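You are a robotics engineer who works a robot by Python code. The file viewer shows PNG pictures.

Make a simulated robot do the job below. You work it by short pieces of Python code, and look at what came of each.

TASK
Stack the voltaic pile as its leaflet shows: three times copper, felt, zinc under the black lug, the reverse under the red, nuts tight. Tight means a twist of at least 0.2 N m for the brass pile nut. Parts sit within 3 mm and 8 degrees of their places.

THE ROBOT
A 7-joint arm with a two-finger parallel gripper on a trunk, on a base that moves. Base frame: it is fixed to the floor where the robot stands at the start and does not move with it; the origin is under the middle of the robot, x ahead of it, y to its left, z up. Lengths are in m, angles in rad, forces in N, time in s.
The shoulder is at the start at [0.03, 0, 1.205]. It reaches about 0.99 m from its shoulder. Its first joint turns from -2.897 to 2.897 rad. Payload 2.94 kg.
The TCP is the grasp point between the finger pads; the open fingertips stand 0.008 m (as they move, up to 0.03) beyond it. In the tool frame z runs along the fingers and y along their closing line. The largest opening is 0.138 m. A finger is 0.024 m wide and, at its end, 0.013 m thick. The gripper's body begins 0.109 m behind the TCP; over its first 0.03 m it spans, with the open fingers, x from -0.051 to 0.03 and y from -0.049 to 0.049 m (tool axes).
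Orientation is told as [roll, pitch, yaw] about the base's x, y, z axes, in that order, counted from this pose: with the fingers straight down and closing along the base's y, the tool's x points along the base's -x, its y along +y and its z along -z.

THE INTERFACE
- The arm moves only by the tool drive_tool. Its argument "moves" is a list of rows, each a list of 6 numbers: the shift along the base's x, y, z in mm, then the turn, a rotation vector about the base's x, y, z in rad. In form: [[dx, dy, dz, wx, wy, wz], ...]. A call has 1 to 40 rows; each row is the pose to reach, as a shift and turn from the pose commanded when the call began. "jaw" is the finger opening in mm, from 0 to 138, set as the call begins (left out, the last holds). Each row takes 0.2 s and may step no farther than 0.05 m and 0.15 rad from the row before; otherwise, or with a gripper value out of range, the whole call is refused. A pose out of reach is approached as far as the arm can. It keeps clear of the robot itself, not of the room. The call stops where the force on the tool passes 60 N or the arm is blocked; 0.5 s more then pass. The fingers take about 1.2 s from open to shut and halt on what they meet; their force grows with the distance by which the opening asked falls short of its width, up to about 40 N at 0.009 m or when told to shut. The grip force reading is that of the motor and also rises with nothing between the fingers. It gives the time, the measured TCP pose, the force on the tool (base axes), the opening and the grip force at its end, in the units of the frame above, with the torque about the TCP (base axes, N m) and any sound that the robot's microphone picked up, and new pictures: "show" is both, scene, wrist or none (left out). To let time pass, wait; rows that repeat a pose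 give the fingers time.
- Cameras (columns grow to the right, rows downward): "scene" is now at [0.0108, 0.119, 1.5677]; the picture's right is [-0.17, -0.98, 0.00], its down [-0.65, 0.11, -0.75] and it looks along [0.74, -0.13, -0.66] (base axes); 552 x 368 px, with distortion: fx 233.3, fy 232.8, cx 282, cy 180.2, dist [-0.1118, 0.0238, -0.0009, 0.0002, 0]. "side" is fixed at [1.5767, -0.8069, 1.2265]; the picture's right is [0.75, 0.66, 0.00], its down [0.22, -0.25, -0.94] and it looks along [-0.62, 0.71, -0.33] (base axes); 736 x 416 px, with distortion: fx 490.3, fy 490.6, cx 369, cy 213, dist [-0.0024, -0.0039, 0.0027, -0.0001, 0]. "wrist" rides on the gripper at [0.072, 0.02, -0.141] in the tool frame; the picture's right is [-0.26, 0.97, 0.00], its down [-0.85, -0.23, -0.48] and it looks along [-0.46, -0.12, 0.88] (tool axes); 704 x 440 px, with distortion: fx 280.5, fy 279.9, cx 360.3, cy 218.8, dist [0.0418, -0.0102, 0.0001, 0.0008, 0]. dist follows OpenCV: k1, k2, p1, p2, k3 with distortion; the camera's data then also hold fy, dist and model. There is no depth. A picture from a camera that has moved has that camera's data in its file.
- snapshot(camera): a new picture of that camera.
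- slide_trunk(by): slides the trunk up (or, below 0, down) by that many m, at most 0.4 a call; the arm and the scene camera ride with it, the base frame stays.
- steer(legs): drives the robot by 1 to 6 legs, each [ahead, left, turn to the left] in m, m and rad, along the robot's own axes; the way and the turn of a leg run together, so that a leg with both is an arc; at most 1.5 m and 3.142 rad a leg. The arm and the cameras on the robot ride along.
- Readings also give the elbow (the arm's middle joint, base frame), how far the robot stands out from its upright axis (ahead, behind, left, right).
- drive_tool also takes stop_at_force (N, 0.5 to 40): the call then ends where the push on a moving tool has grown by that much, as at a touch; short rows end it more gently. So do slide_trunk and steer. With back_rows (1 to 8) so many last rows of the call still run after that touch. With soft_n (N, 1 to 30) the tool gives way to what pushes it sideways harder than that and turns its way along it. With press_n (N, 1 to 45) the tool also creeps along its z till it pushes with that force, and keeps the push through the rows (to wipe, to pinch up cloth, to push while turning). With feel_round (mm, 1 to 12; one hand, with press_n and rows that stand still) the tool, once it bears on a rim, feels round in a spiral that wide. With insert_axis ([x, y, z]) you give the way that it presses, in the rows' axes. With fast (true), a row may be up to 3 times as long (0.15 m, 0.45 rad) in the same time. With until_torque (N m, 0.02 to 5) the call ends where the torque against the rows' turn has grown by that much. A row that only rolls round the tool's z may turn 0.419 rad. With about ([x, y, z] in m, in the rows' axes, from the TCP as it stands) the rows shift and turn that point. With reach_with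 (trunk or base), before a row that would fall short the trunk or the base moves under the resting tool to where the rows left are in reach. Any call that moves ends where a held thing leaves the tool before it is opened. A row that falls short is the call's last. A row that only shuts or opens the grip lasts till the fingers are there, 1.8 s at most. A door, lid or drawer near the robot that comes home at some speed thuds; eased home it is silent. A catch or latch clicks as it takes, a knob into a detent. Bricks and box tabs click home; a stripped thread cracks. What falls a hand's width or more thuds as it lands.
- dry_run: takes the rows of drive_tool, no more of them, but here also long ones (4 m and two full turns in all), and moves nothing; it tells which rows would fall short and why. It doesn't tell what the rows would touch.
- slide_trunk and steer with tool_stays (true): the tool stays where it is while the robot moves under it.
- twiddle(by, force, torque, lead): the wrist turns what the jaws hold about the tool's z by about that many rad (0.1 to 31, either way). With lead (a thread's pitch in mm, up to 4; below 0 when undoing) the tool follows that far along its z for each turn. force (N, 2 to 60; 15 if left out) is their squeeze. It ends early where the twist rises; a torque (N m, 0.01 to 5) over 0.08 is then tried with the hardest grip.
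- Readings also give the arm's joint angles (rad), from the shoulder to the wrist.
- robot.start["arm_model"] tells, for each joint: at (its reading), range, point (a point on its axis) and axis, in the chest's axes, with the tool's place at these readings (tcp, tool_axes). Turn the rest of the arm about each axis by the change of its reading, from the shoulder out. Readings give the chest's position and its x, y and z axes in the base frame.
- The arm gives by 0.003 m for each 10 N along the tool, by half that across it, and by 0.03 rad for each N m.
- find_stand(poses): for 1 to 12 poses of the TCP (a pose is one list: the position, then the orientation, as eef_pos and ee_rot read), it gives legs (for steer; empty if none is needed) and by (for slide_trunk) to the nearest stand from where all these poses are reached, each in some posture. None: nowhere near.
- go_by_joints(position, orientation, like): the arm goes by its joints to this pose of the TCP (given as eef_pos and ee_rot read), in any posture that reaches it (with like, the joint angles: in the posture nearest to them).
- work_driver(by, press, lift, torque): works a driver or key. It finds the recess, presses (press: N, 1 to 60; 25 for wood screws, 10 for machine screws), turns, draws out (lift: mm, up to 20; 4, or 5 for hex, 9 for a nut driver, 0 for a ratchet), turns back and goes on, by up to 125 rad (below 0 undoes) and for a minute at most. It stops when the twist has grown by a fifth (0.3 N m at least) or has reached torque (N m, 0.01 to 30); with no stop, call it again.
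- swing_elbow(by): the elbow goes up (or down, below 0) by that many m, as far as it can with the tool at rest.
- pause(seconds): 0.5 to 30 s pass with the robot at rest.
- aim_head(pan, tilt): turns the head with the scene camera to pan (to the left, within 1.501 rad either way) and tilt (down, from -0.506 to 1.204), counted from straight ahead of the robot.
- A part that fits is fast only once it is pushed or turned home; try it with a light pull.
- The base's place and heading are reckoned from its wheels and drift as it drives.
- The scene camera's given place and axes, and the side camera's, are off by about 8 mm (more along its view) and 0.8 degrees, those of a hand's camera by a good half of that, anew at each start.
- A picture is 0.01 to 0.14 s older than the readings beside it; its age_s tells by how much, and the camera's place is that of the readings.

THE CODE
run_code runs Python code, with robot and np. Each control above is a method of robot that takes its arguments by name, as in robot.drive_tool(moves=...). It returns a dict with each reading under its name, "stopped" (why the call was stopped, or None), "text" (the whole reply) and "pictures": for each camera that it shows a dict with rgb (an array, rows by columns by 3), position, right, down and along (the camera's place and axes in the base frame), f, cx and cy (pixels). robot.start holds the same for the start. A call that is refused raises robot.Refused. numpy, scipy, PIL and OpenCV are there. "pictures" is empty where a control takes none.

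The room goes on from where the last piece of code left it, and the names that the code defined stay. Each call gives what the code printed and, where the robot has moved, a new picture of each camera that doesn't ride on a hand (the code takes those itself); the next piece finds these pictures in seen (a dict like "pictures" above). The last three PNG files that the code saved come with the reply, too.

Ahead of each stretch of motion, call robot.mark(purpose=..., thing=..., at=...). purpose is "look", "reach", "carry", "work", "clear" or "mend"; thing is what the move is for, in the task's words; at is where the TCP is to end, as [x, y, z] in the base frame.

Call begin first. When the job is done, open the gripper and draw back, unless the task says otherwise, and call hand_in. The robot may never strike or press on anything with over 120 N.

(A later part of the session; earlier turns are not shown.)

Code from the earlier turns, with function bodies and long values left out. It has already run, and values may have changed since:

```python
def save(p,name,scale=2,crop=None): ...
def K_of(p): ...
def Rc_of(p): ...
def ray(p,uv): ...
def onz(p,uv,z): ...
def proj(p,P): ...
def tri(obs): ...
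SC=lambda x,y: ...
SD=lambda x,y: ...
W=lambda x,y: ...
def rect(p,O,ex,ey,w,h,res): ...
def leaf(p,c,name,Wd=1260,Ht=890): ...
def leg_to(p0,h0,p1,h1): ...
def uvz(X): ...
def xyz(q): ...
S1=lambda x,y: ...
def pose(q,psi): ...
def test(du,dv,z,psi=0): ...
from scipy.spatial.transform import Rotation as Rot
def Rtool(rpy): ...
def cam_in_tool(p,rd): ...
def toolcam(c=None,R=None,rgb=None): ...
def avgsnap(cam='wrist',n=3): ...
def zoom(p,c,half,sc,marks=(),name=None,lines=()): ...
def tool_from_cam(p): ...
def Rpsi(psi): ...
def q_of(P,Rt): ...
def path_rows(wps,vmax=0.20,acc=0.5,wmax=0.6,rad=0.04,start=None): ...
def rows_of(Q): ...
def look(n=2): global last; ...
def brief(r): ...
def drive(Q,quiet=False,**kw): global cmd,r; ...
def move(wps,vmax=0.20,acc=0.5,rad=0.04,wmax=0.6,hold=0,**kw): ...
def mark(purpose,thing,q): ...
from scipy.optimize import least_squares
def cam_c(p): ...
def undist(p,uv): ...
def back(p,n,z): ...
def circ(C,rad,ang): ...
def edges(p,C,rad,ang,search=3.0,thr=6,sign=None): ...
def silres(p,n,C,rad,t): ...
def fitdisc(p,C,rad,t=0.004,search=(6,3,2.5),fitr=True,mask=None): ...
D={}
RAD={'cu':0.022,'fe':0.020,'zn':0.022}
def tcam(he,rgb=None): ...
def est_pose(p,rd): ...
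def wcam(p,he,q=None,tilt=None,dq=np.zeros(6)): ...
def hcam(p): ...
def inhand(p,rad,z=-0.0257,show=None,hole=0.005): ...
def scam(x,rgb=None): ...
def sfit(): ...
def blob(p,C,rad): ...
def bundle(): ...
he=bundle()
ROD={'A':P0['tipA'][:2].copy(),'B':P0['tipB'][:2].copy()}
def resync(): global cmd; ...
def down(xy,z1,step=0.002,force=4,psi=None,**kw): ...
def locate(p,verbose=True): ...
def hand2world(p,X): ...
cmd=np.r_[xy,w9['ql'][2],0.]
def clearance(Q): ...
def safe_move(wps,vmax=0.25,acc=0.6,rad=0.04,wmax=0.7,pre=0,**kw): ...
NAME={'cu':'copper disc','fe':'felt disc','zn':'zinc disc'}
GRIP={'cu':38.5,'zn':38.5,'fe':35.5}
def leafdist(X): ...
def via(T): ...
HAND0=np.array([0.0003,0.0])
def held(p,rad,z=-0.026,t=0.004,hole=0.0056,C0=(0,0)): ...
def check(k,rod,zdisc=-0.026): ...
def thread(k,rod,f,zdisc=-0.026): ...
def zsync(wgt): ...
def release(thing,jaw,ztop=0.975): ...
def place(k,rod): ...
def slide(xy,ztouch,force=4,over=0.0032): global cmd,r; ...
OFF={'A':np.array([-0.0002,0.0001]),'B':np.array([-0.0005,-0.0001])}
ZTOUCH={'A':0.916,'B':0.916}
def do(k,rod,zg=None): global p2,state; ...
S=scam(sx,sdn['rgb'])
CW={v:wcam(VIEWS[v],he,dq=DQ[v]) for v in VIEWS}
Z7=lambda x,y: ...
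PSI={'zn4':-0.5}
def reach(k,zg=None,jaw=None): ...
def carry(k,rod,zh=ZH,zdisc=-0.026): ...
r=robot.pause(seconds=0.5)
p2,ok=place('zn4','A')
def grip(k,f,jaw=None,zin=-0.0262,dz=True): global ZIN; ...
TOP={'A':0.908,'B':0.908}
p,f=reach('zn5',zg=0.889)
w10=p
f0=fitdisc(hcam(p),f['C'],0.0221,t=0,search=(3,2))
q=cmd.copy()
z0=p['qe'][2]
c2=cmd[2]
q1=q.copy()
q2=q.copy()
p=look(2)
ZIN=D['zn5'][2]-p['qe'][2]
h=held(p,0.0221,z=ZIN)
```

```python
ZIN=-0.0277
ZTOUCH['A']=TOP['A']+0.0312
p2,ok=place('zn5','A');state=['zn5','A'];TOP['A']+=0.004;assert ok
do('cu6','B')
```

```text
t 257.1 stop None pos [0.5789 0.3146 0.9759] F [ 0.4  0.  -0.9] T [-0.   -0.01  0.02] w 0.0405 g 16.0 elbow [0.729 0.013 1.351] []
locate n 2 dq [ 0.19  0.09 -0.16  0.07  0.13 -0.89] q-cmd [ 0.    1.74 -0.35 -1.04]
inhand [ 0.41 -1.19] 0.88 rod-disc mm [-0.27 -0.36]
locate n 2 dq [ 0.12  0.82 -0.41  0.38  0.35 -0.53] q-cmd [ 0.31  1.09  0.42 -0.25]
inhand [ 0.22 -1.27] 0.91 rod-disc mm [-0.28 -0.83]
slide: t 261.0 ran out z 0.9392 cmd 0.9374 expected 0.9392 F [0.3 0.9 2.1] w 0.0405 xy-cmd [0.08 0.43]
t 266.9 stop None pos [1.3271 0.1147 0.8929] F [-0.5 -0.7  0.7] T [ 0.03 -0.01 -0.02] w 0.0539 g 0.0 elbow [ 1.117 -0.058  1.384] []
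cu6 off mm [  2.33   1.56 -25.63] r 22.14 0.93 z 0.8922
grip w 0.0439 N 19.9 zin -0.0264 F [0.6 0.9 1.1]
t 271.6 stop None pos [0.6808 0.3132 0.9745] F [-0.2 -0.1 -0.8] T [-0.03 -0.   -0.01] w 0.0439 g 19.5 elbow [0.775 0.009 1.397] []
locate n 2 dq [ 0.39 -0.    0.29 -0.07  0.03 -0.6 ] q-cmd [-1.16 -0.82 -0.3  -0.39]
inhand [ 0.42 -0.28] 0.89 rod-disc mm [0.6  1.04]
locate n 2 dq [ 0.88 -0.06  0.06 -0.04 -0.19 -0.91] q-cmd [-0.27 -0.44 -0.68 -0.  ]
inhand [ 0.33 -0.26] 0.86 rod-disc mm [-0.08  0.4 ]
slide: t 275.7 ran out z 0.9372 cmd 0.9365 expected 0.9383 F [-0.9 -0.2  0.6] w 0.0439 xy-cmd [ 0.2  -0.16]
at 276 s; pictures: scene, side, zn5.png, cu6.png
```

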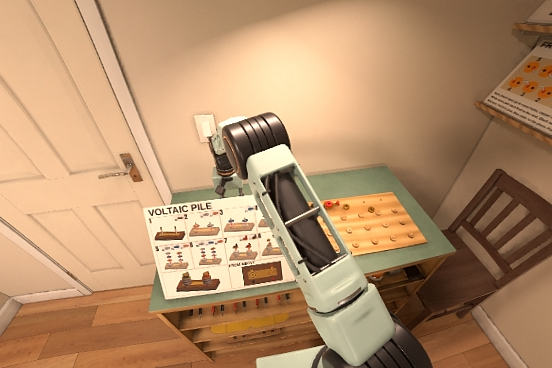

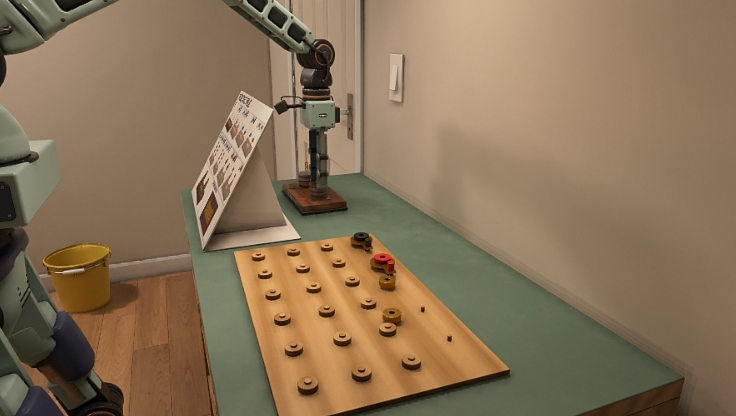

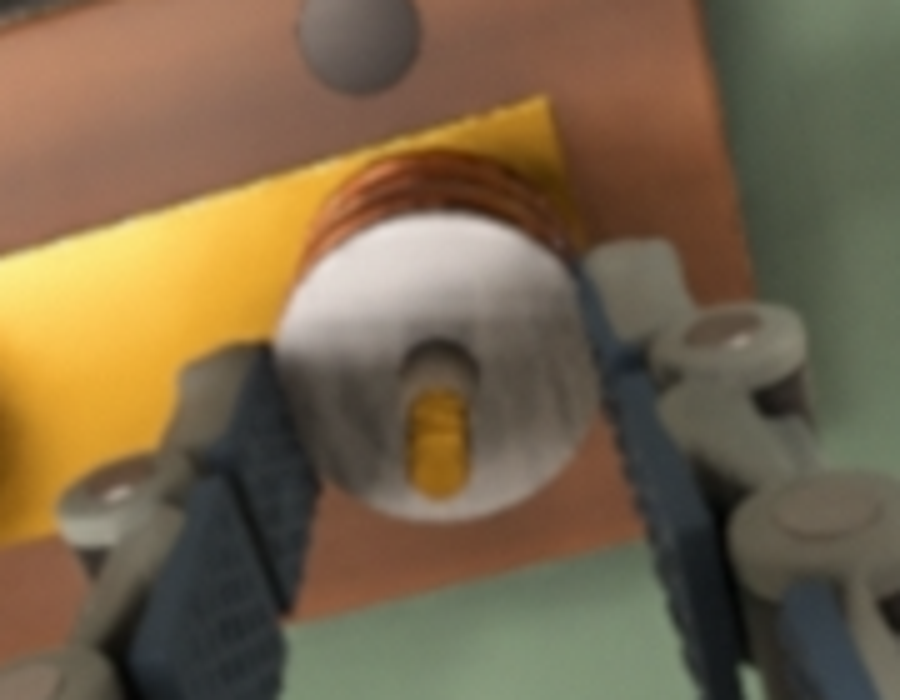

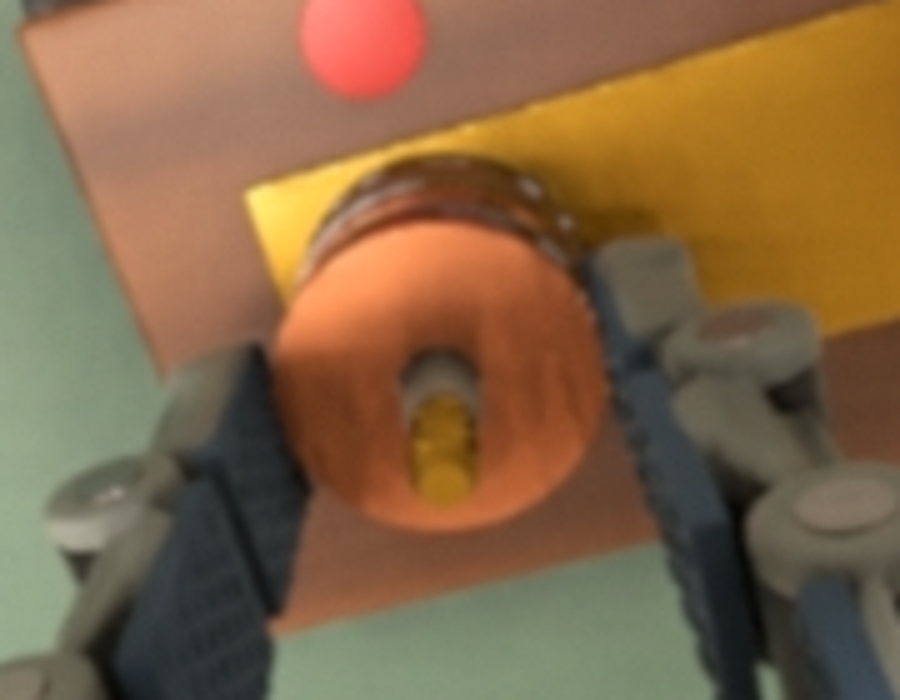

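```python
c10=wcam(w10,he)
for nm,C in (('red',(1.0646,0.32,0.8745)),):
    for v,c in (('w10',c10),('w6',CW['w6']),('w3',CW['w3'])):
        a=fitdisc(c,C,0.0155,t=0,search=(4,2.5,2));b=fitdisc(c,a['C'],0.0052,t=0,search=(2.5,2,1.5))
        print(nm,v,a['C'],round(a['r'],4),round(a['frac'],2),b['C'],round(b['r'],4),round(b['frac'],2))
for v in ('w6','w7','w3'):
    c=CW[v];a=fitdisc(c,(0.9543,0.3213,0.8745),0.0155,t=0,search=(4,2.5,2));print('black',v,a['C'],round(a['r'],4),round(a['frac'],2))
for nm,C in (('nut1',(1.1343,0.2996,0.868)),('nut2',(1.2319,0.2631,0.868))):
    a=fitdisc(c10,C,0.013,t=0,search=(5,2.5,2));b=fitdisc(c10,a['C'],0.004,t=0,search=(2.5,2,1.5));print(nm,a['C'],round(a['r'],4),round(a['frac'],2),b['C'],round(b['r'],4))
print('red',tri([(c10,W(1304,283)),(CW['w6'],W(160,463)),(CW['w3'],W(654,573))]))
print('red post',tri([(c10,W(1164,323)),(CW['w6'],W(88,483)),(S,Z7(810,297))]))
print('nut1',tri([(c10,W(1016,271)),(CW['w6'],W(28,456)),(S,Z7(785,413))]))
print('nut2',tri([(c10,W(652,243)),(CW['w3'],W(421,555)),(CW['w4'],W(298,728)),(S,Z7(817,647))]))
Cr=np.array([1.0646,0.3205]);an=np.linspace(0,2*np.pi,60)
L=[proj(c10,circ((*Cr,z),rr,an)) for z,rr in ((0.8745,0.0155),(0.8745,0.0055),(0.8665,0.0155),(0.8665,0.022),(0.8635,0.022))]
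zoom(w10,(590,135),(115,55),7,name='a.png',lines=L)
zoom(w10,(326,122),(35,35),14,name='b.png');
```

```text
red w10 [1.0634 0.3211 0.8745] 0.0151 0.94 [1.0632 0.3212 0.8745] 0.0054 1.0
red w6 [1.0648 0.3206 0.8745] 0.0151 0.79 [1.0649 0.3209 0.8745] 0.0051 1.0
red w3 [1.0643 0.3202 0.8745] 0.015 0.79 [1.0646 0.3209 0.8745] 0.0047 0.94
black w6 [0.9515 0.3232 0.8745] 0.0175 0.42
black w7 [0.956  0.3226 0.8745] 0.0149 0.79
black w3 [0.9543 0.3198 0.8745] 0.0173 0.53
nut1 [1.1341 0.2998 0.868 ] 0.0133 0.85 [1.1342 0.2995 0.868 ] 0.0043
nut2 [1.232  0.2648 0.868 ] 0.0129 0.82 [1.232  0.2642 0.868 ] 0.0045
red (array([1.0643, 0.32  , 0.875 ]), [0.0007, 0.0003, 0.0005])
red post (array([1.1015, 0.3196, 0.8798]), [0.0006, 0.0004, 0.0001])
nut1 (array([1.1343, 0.2994, 0.868 ]), [0.0005, 0.0009, 0.0004])
nut2 (array([1.232 , 0.2634, 0.8669]), [0.0006, 0.0009, 0.0003, 0.0006])
at 276 s; pictures: a.png, b.png
```

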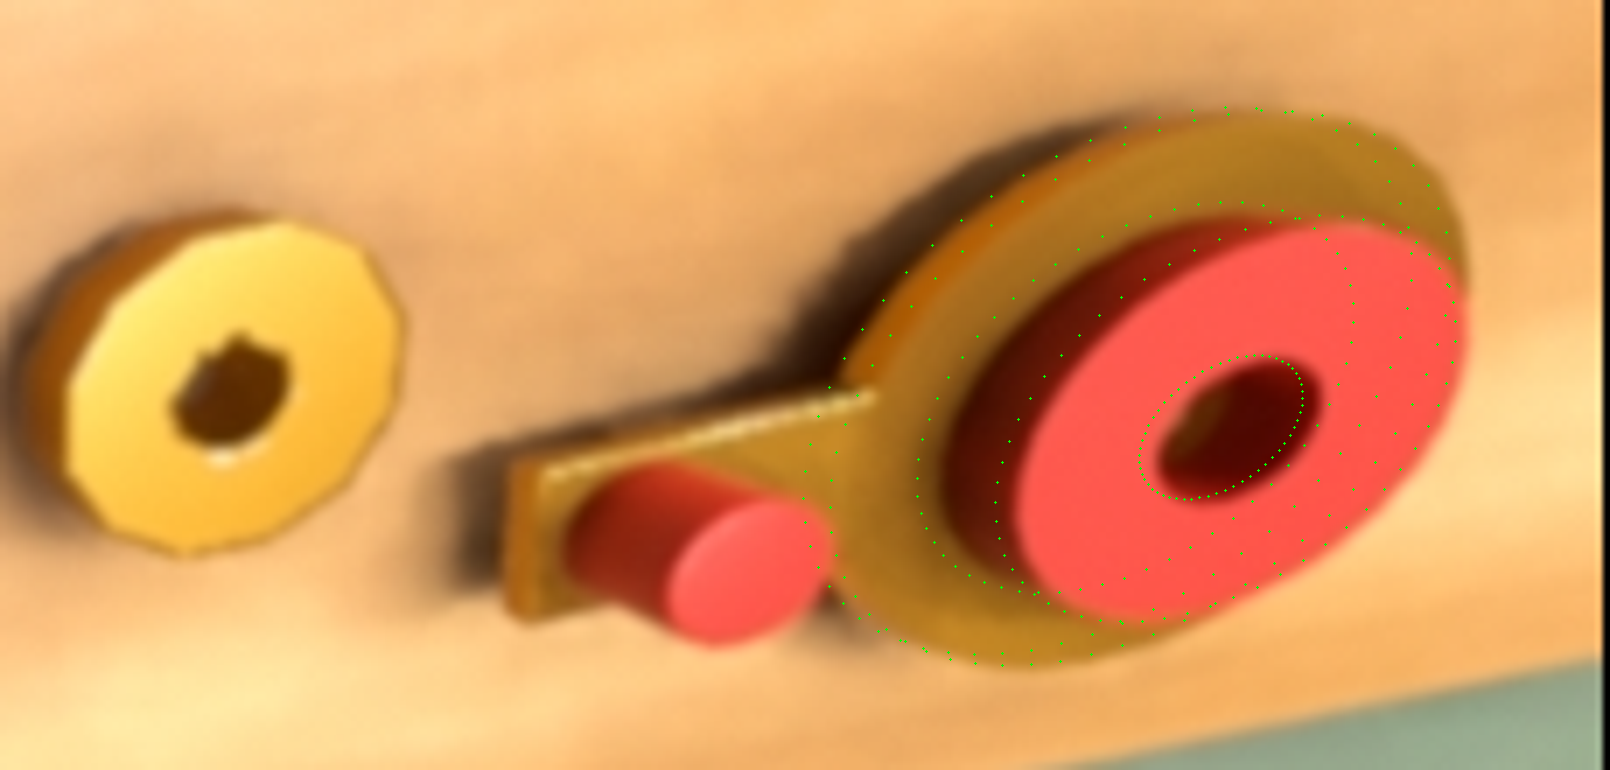

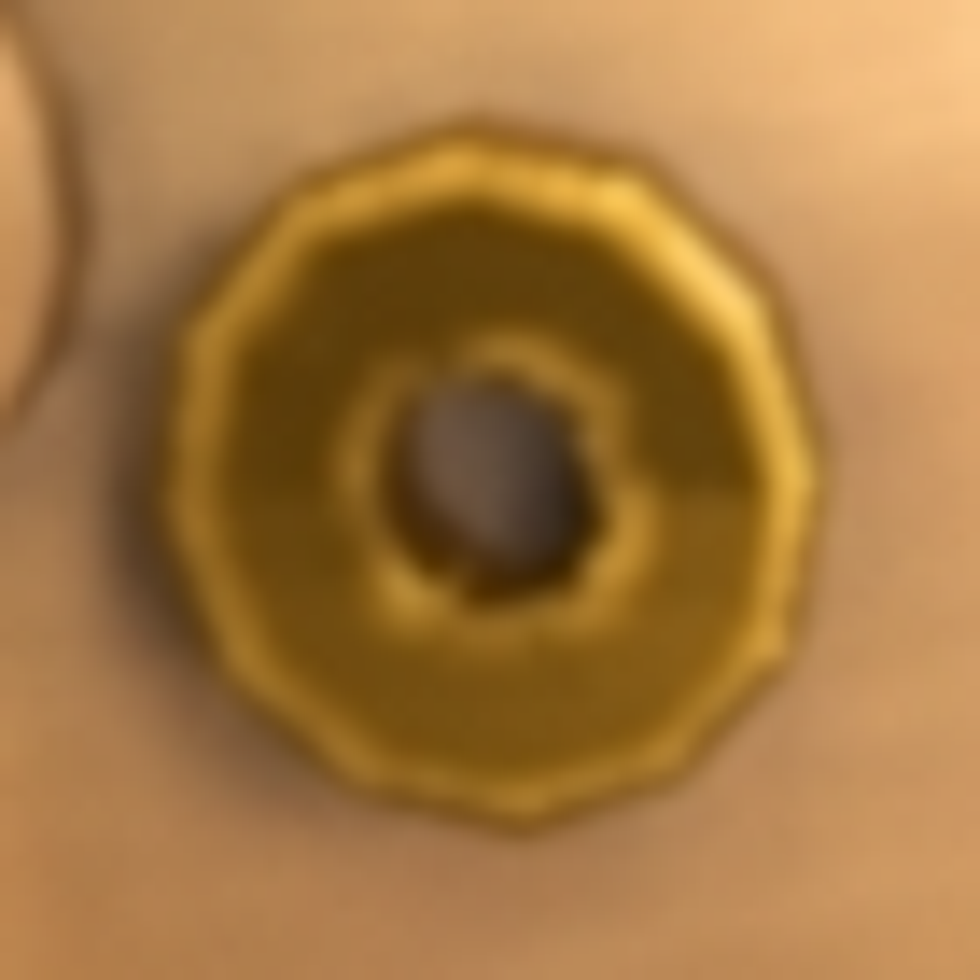

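```python
D['bl']=np.array([0.9553,0.3222,0.8747]);D['rl']=np.array([1.0642,0.3205,0.8747])
NAME.update(bl='black lug',rl='red lug');RAD.update(bl=0.015,rl=0.015);GRIP.update(bl=23.0,rl=23.0)
PSI.update(bl=-np.pi/2-0.017,rl=-np.pi/2-0.017)
release('copper disc on the red-dot rod',54)
p,f=reach('bl',zg=0.901,jaw=42)
print(r['text'])
zoom(p,(365,215),(80,65),8,name='a.png',lines=[f['e']])
sd=avgsnap('side',3);zoom(sd,(335,205),(65,50),9,name='b.png');
```

```text
t 280.6 stop None pos [0.9562 0.3222 0.9   ] F [ 0.6 -0.5  0.2] T [0.01 0.   0.  ] w 0.0421 g 0.1 elbow [0.86  0.044 1.369] []
bl off mm [ -0.08  -2.59 -25.12] r 15.43 0.93 z 0.8998
t: 280.6
eef_pos: [0.9977, -0.1508, 0.9]
ee_rot: [0.005, -0.001, -0.496]
wrist_force: [0.3, -0.7, 0.2]
torque: [0.01, 0.0, 0.0]
width: 0.0421
grip_force: 0.1
joint angles: [-0.138, 1.014, -0.408, 1.328, 0.452, 0.887, 1.204]
elbow: [0.7852, -0.3538, 1.3686]
joints allow a turn about the tool's z of: [2.094, -5.061]
trunk travel left (down, up): [-0.426, 0.027]
robot x, y, heading: [0.6525, -0.6784, 1.094]
stands out: [0.677, 0.283, 0.283, 0.283]
chest position: [0.6532, -0.6798, 1.2047]
chest axes: [[0.4595, 0.8882, 0.0], [-0.8882, 0.4595, 0.0], [0.0, 0.0, 1.0]]
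head pan, tilt: [-0.175, 0.716]
at 281 s; pictures: scene, side, a.png, b.png
```

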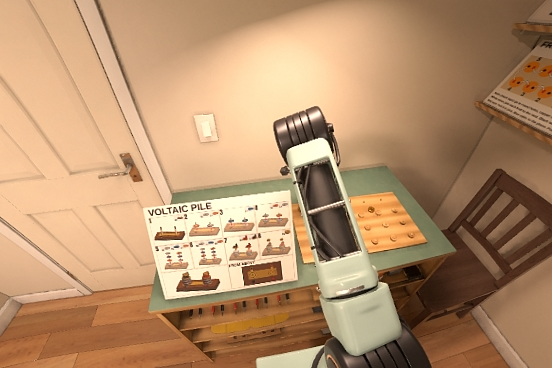

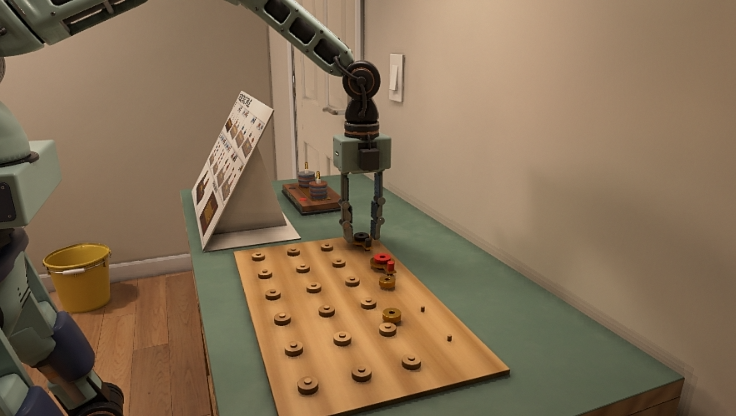

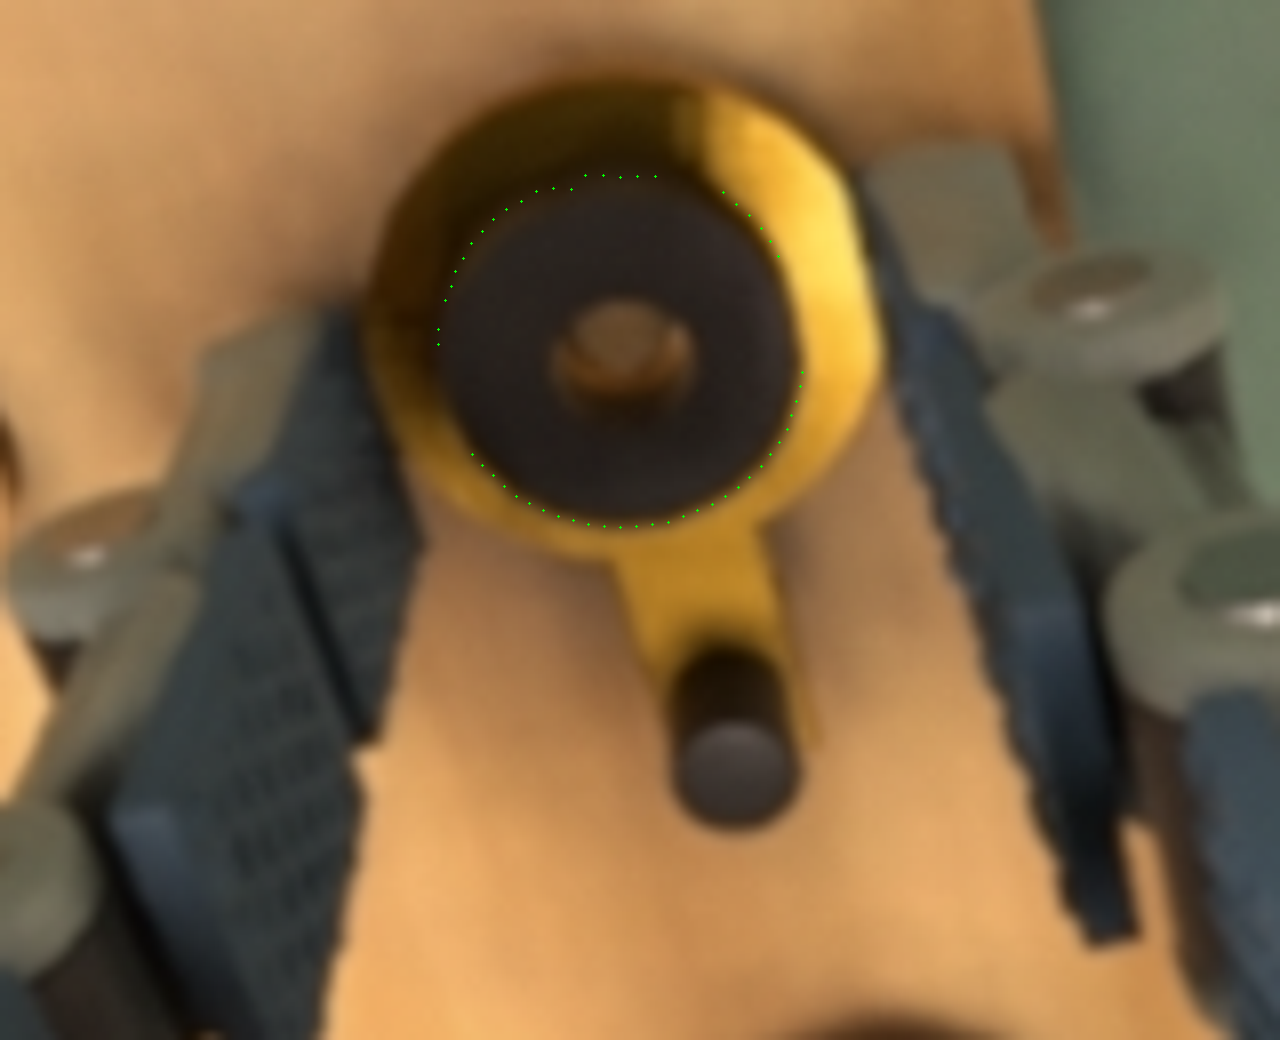

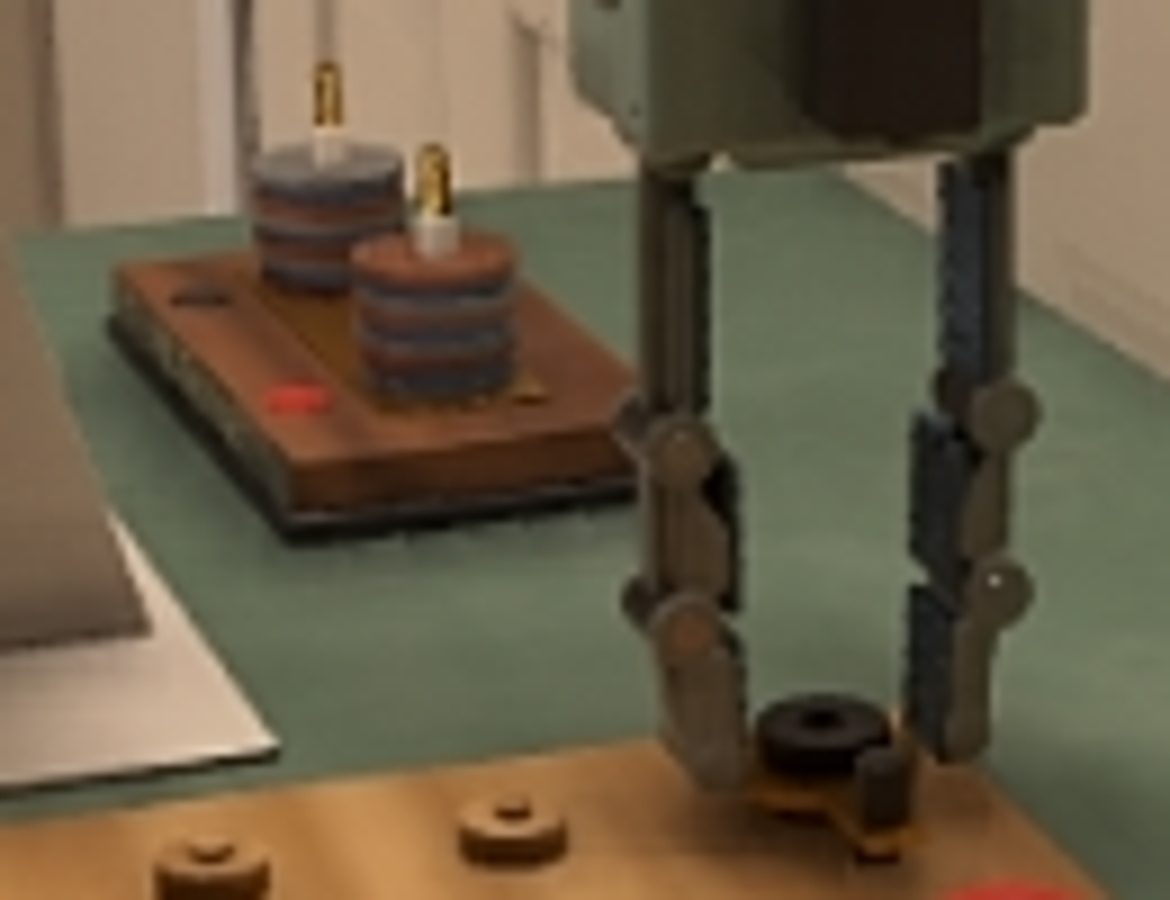

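```python
def lugfit(p,z,C0=(0,-0.001)):
    c=hcam(p);C=np.array([*C0,z]);ang=np.linspace(0,2*np.pi,90,endpoint=False)
    far=ang[(np.sin(ang)>0.15)&(np.abs(np.cos(ang))<0.9)]
    for sr in (4,2.5,2):
        e1,_=edges(c,C,0.015,far,sr);n1=undist(c,e1)
        g=lambda x:silres(c,n1,np.r_[x,z],0.015,0)*1000
        so=least_squares(g,C[:2],loss='cauchy',f_scale=0.2,x_scale=0.001);C[:2]=so.x
    ok=np.abs(g(so.x))<0.45
    pa=ang[np.sin(ang)>-0.3];Pp=C+np.array([0,0.037,0.0055])
    for sr in (5,3,2):
        e2,_=edges(c,Pp,0.005,pa,sr);n2=undist(c,e2)
        so=least_squares(lambda x:silres(c,n2,np.r_[x,Pp[2]],0.005,0)*1000,Pp[:2],loss='cauchy',f_scale=0.2,x_scale=0.001);Pp[:2]=so.x
    d=Pp[:2]-C[:2];yaw=np.arctan2(d[1],d[0])-np.pi/2
    print('lug',(C*1000).round(2),'frac',round(ok.sum()/len(far),2),'post dist',round(np.linalg.norm(d)*1000,2),'yaw deg',round(np.degrees(yaw),2))
    return dict(C=C,e=np.vstack([e1[ok],e2]),yaw=yaw,frac=ok.sum()/len(far),r=0.015)
BASEYAW=float(np.arctan2(*(ROD['B']-ROD['A'])[::-1]));print(BASEYAW)
def grip_lug(k,p):
    global ZIN
    f=lugfit(p,D[k][2]-p['qe'][2],C0=(0,-0.002))
    d=f['C']-np.array([0.0003,-0.001,-0.0258]);assert np.abs(d).max()<0.004
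    q=cmd.copy();q[:3]+=Rot.from_euler('z',cmd[3]).apply(d)*0.7
    drive([q,q,q],jaw=GRIP[k])
    p=look(2);est_pose(p,r);ZIN=D[k][2]-p['qe'][2]
    assert r['grip_force']>12 and r['width']>0.026
    return lugfit(p,ZIN)
def carry_lug(k,rod,f):
    psi=BASEYAW-f['yaw'];T=ROD[rod]-Rot.from_euler('z',psi).apply(f['C'])[:2]-OFF[rod]
    mark('carry',NAME[k]+' onto its pile',(*T,0.948))
    safe_move([(cmd[0],cmd[1],0.985,cmd[3]),(*T,1.0,psi),(*T,0.983,psi)],rad=[0.05,0.015])
    assert not r['stopped']
    return check_lug(rod)
def check_lug(rod):
    p=look(2);est_pose(p,r);locate(p);f=lugfit(p,ZIN)
    e=ROD[rod]-hand2world(p,f['C'])[:2];print('rod-lug mm',(e*1000).round(2),'tab yaw err deg',round(np.degrees(p['ql'][3]+f['yaw']-BASEYAW),2))
    return p,f,e
f=grip_lug('bl',p)
p,f,e=carry_lug('bl','A',f)
zoom(p,(365,205),(80,65),8,name='a.png',lines=[f['e']])
sd=avgsnap('side',3);zoom(sd,(313,175),(40,35),14,name='b.png');
```

```text
0.019338778842951678
lug [ -0.    -2.01 -25.12] frac 1.0 post dist 39.26 yaw deg -0.05
t 281.7 stop None pos [0.9569 0.3208 0.901 ] F [ 0.  -0.2 -0.8] T [ 0.01 -0.02  0.01] w 0.0302 g 24.4 elbow [0.86  0.042 1.369] ['mean force: [-0.01, -0.07, 0.21]']
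lug [  0.43  -0.82 -26.4 ] frac 1.0 post dist 39.46 yaw deg 0.66
t 285.2 stop None pos [0.5787 0.3117 0.9824] F [-0.4 -1.1 -0.4] T [ 0.   -0.04  0.  ] w 0.0302 g 23.9 elbow [0.73  0.01  1.354] []
locate n 2 dq [ 0.01  0.74 -0.22  0.36  0.25 -0.62] q-cmd [ 0.27 -0.15 -0.68 -2.05]
lug [  0.41  -0.72 -26.4 ] frac 0.97 post dist 39.35 yaw deg 0.67
rod-lug mm [-0.34  0.1 ] tab yaw err deg -0.11
at 285 s; pictures: scene, side, a.png, b.png
```

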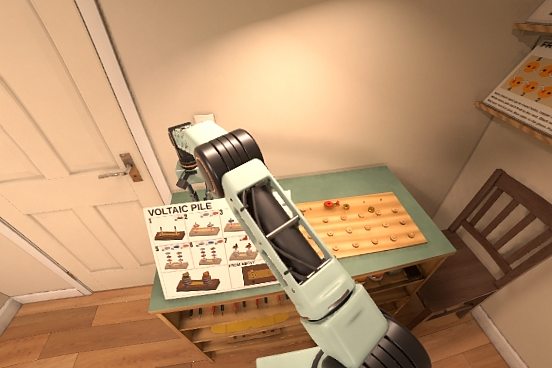

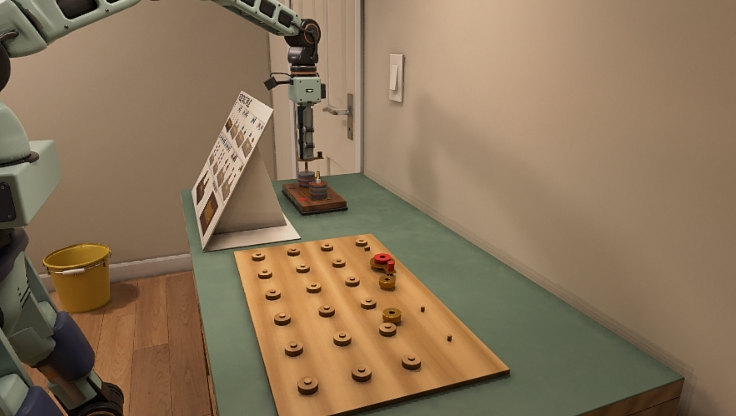

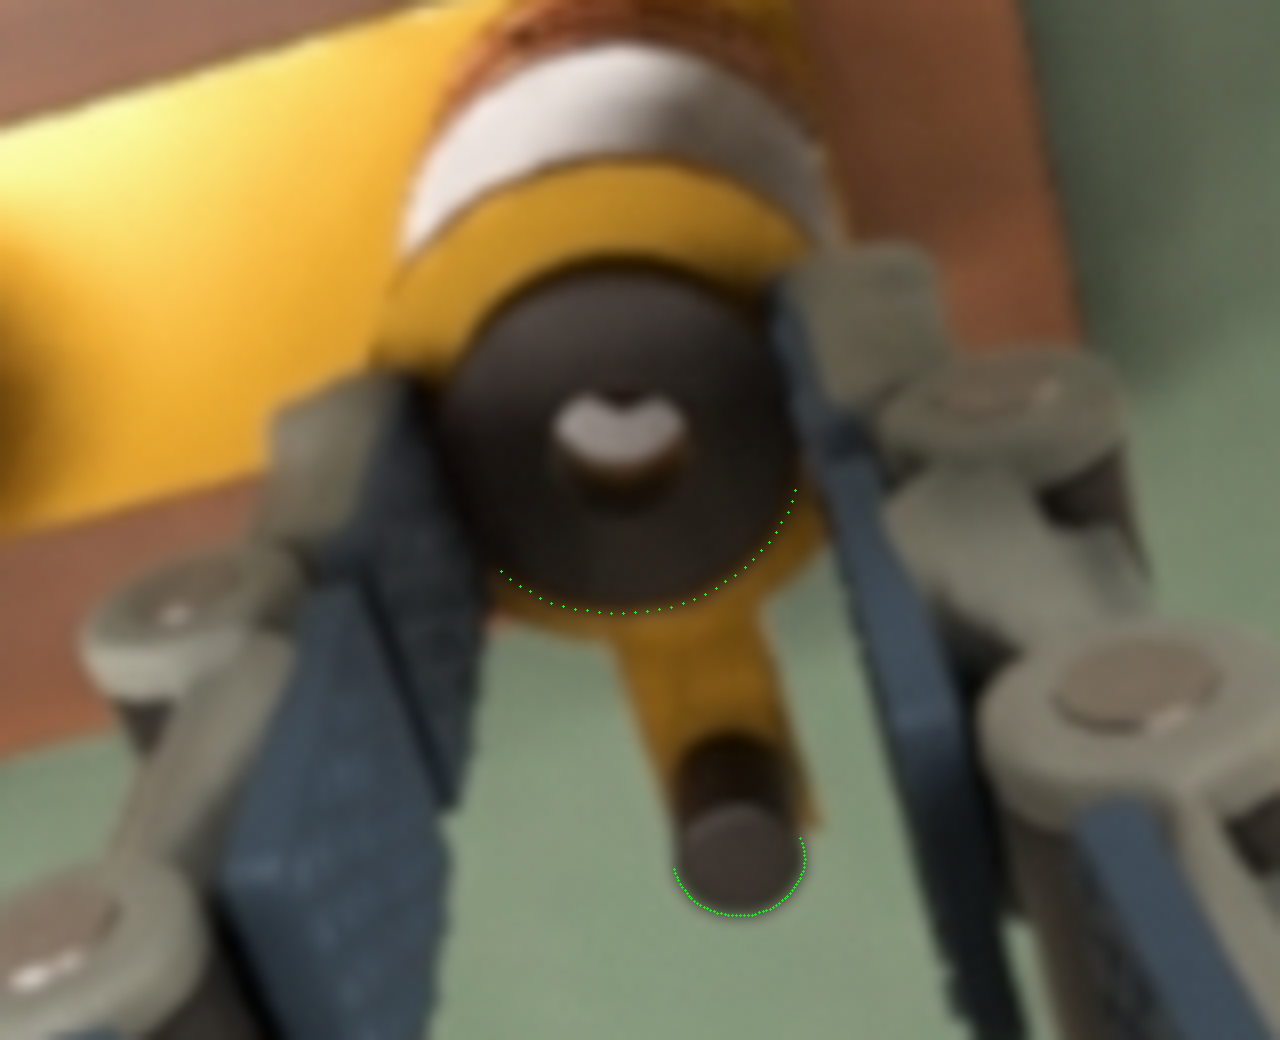

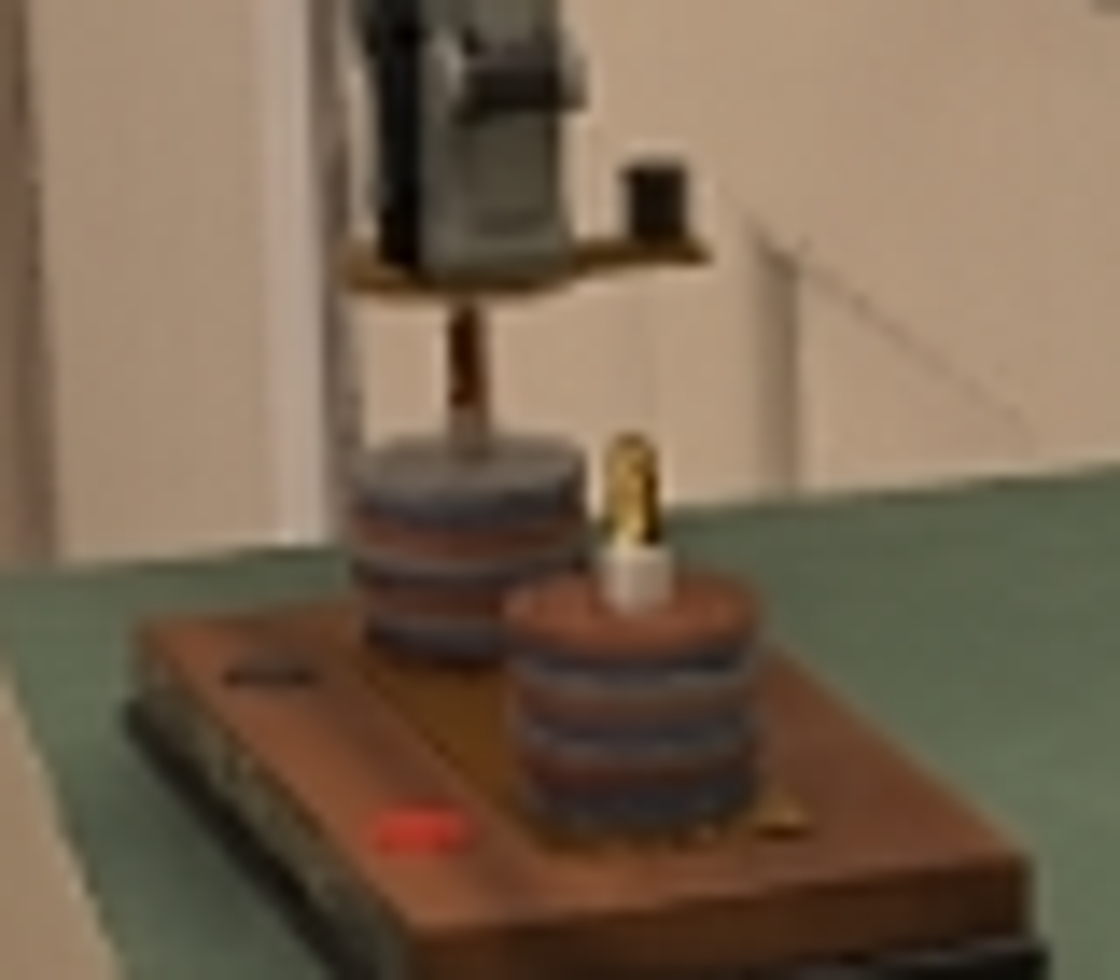

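```python
def seat_lug(rod,e):
    xy=cmd[:2]+0.5*e
    drive([np.r_[xy,z,cmd[3]] for z in (0.981,0.9787,0.9765,0.973,0.969,0.966)],stop_at_force=3.5,quiet=True)
    assert not r['stopped']
    p,f,e=check_lug(rod);assert np.abs(e).max()<0.0025
    cmd[2]+=0.5*(p['ql'][2]-cmd[2])
    p2,ok=slide(cmd[:2]+e,0.9115-ZIN+0.011)
    f=lugfit(p2,ZIN);print('tab yaw err deg',round(np.degrees(p2['ql'][3]+f['yaw']-BASEYAW),2),'collar top z',p2['ql'][2]+ZIN)
    return p2,ok
p2,ok=seat_lug('A',e);print(ok)
zoom(p2,(365,205),(80,65),7,name='a.png')
sd=avgsnap('side',3);zoom(sd,(313,175),(40,35),14,name='b.png');
```

```text
locate n 2 dq [-0.08  0.24 -0.08  0.1   0.16 -0.69] q-cmd [-0.44 -0.73 -0.34 -2.27]
lug [  0.42  -0.7  -26.4 ] frac 0.97 post dist 39.34 yaw deg 0.58
rod-lug mm [0.54 0.61] tab yaw err deg -0.21
slide: t 288.9 ran out z 0.947 cmd 0.9471 expected 0.9489 F [-0.7  0.8  2.5] w 0.0302 xy-cmd [-0.04 -0.14]
lug [  0.37  -0.78 -26.4 ] frac 1.0 post dist 39.41 yaw deg 0.54
tab yaw err deg -0.26 collar top z 0.920558419237397
True
at 289 s; pictures: scene, side, a.png, b.png
```

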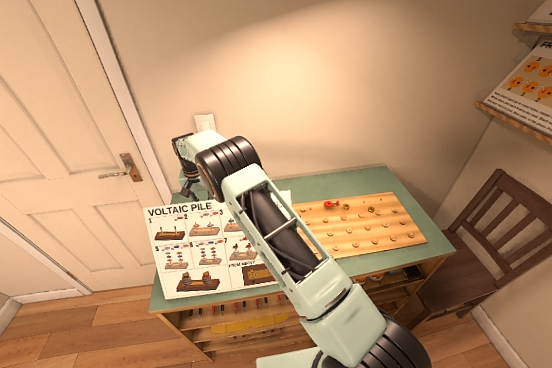

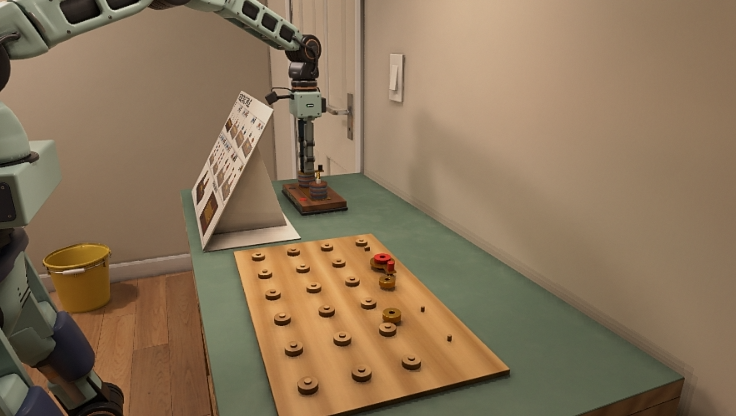

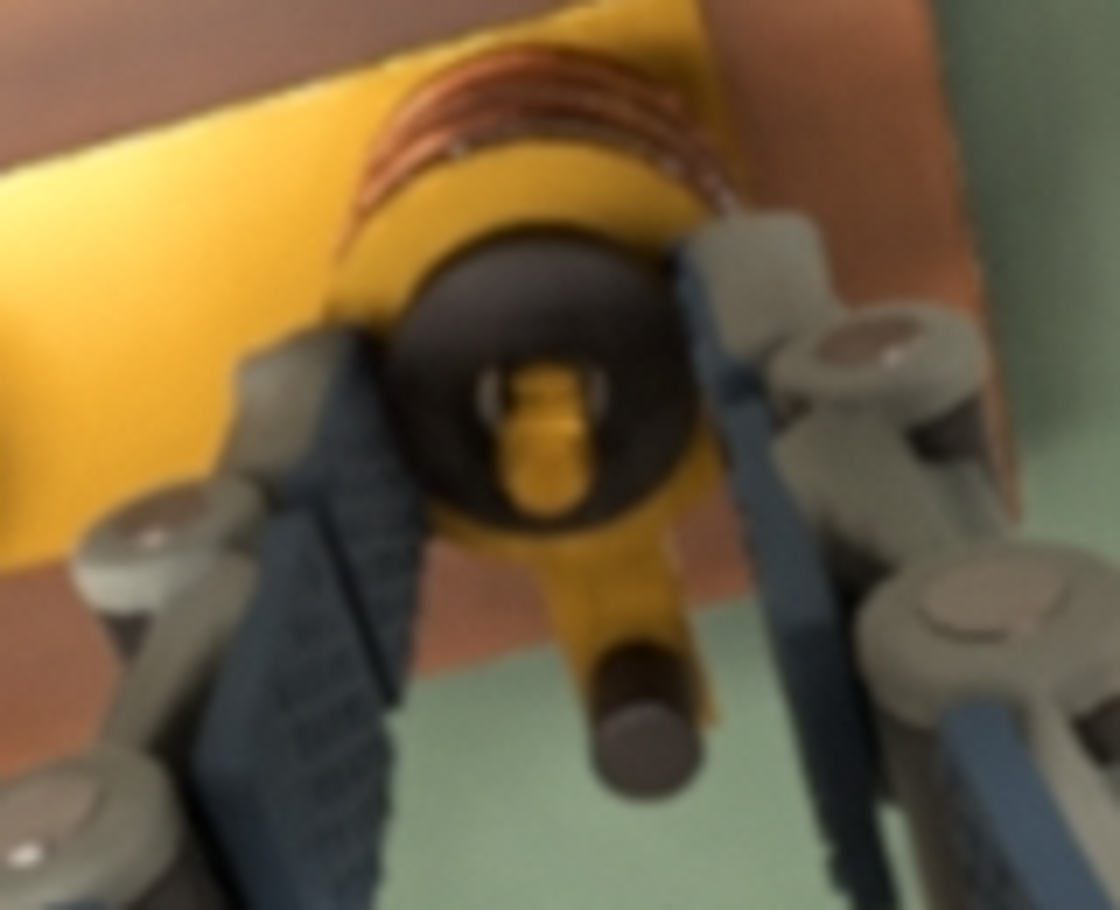

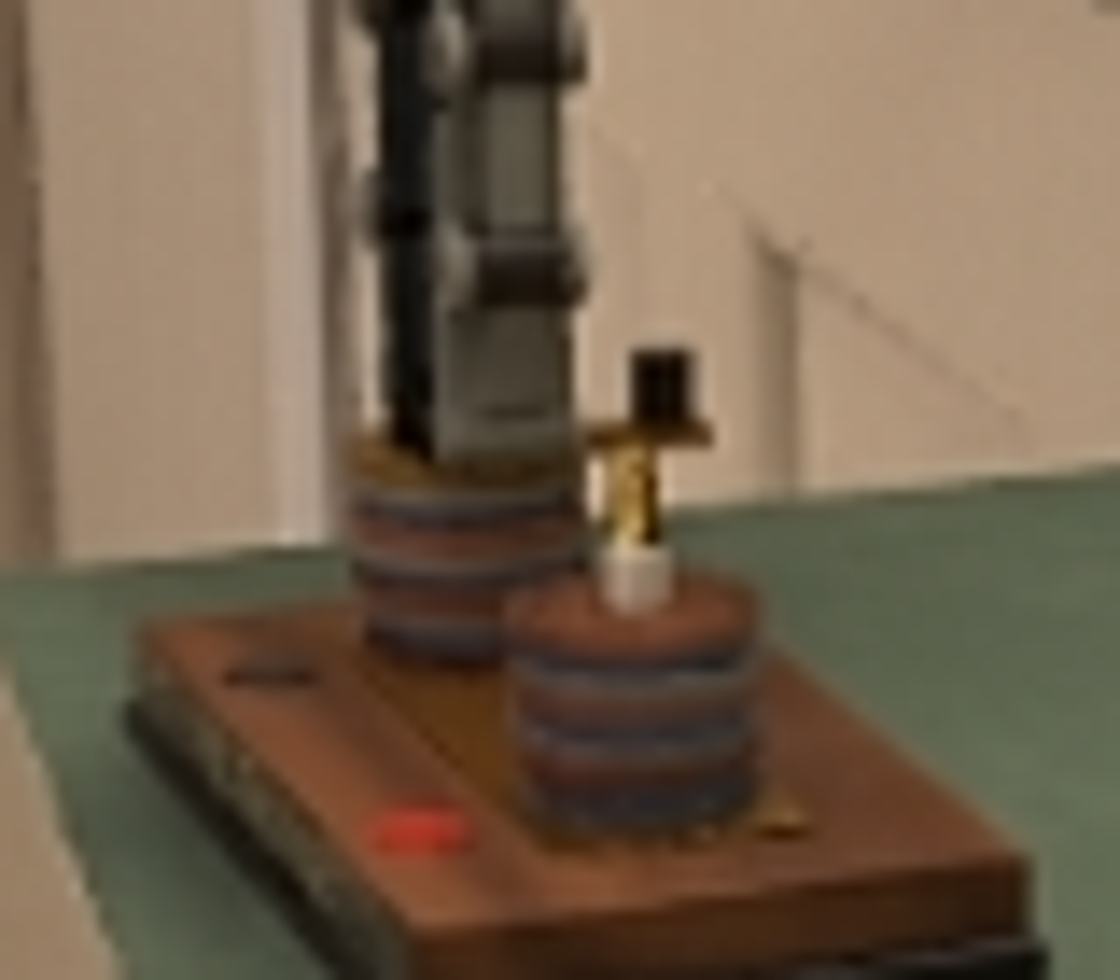

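```python
release('black lug on its pile',42)
D['rl'][:2]+=np.array([-0.0008,0.0])
p,f=reach('rl',zg=0.901)
f=grip_lug('rl',p)
p,f,e=carry_lug('rl','B',f)
zoom(p,(420,180),(150,90),5,name='a.png',lines=[f['e']])
assert np.abs(e).max()<0.0025
p2,ok=seat_lug('B',e);print(ok)
zoom(p2,(420,180),(150,90),5,name='b.png')
sd=avgsnap('side',3);zoom(sd,(313,175),(40,35),14,name='c.png');
```

```text
t 294.0 stop None pos [1.0651 0.3204 0.8996] F [0.1 0.5 0.3] T [0.   0.   0.02] w 0.0418 g 0.0 elbow [0.924 0.053 1.349] []
rl off mm [  0.78   0.87 -25.17] r 15.23 1.0 z 0.8999
lug [  0.77   1.17 -25.17] frac 1.0 post dist 38.52 yaw deg 0.02
t 295.1 stop None pos [1.0651 0.32   0.9002] F [-0.5 -0.1  0.6] T [ 0.   -0.02 -0.03] w 0.0297 g 23.4 elbow [0.924 0.053 1.349] ['mean force: [0.19, -0.02, -0.1]']
lug [  0.25   0.83 -25.07] frac 0.97 post dist 38.55 yaw deg -0.19
t 298.6 stop None pos [0.6825 0.3119 0.9815] F [-1.   0.3 -1.2] T [-0.   -0.01 -0.03] w 0.0297 g 24.2 elbow [0.778 0.007 1.4  ] []
locate n 2 dq [ 0.34 -0.09  0.07 -0.05 -0.05 -0.63] q-cmd [ 0.32 -1.08 -0.96  0.88]
lug [  0.3    0.31 -25.07] frac 0.84 post dist 39.0 yaw deg -0.39
rod-lug mm [-0.89  1.58] tab yaw err deg -0.15
locate n 2 dq [-0.05  0.28  0.1   0.07  0.16 -1.17] q-cmd [-0.69 -0.   -0.54 -0.58]
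lug [  0.32   0.35 -25.07] frac 0.84 post dist 38.96 yaw deg -0.38
rod-lug mm [ 0.56 -0.32] tab yaw err deg -0.22
slide: t 302.7 stopped z 0.9478 cmd 0.9472 expected 0.9476 F [-0.3 -0.3  0.7] w 0.0297 xy-cmd [-0.53 -0.38]
lug [  0.24   0.26 -25.07] frac 0.84 post dist 39.06 yaw deg -0.49
tab yaw err deg -0.32 collar top z 0.9226989316733915
True
at 303 s; pictures: scene, side, a.png, b.png, c.png
```

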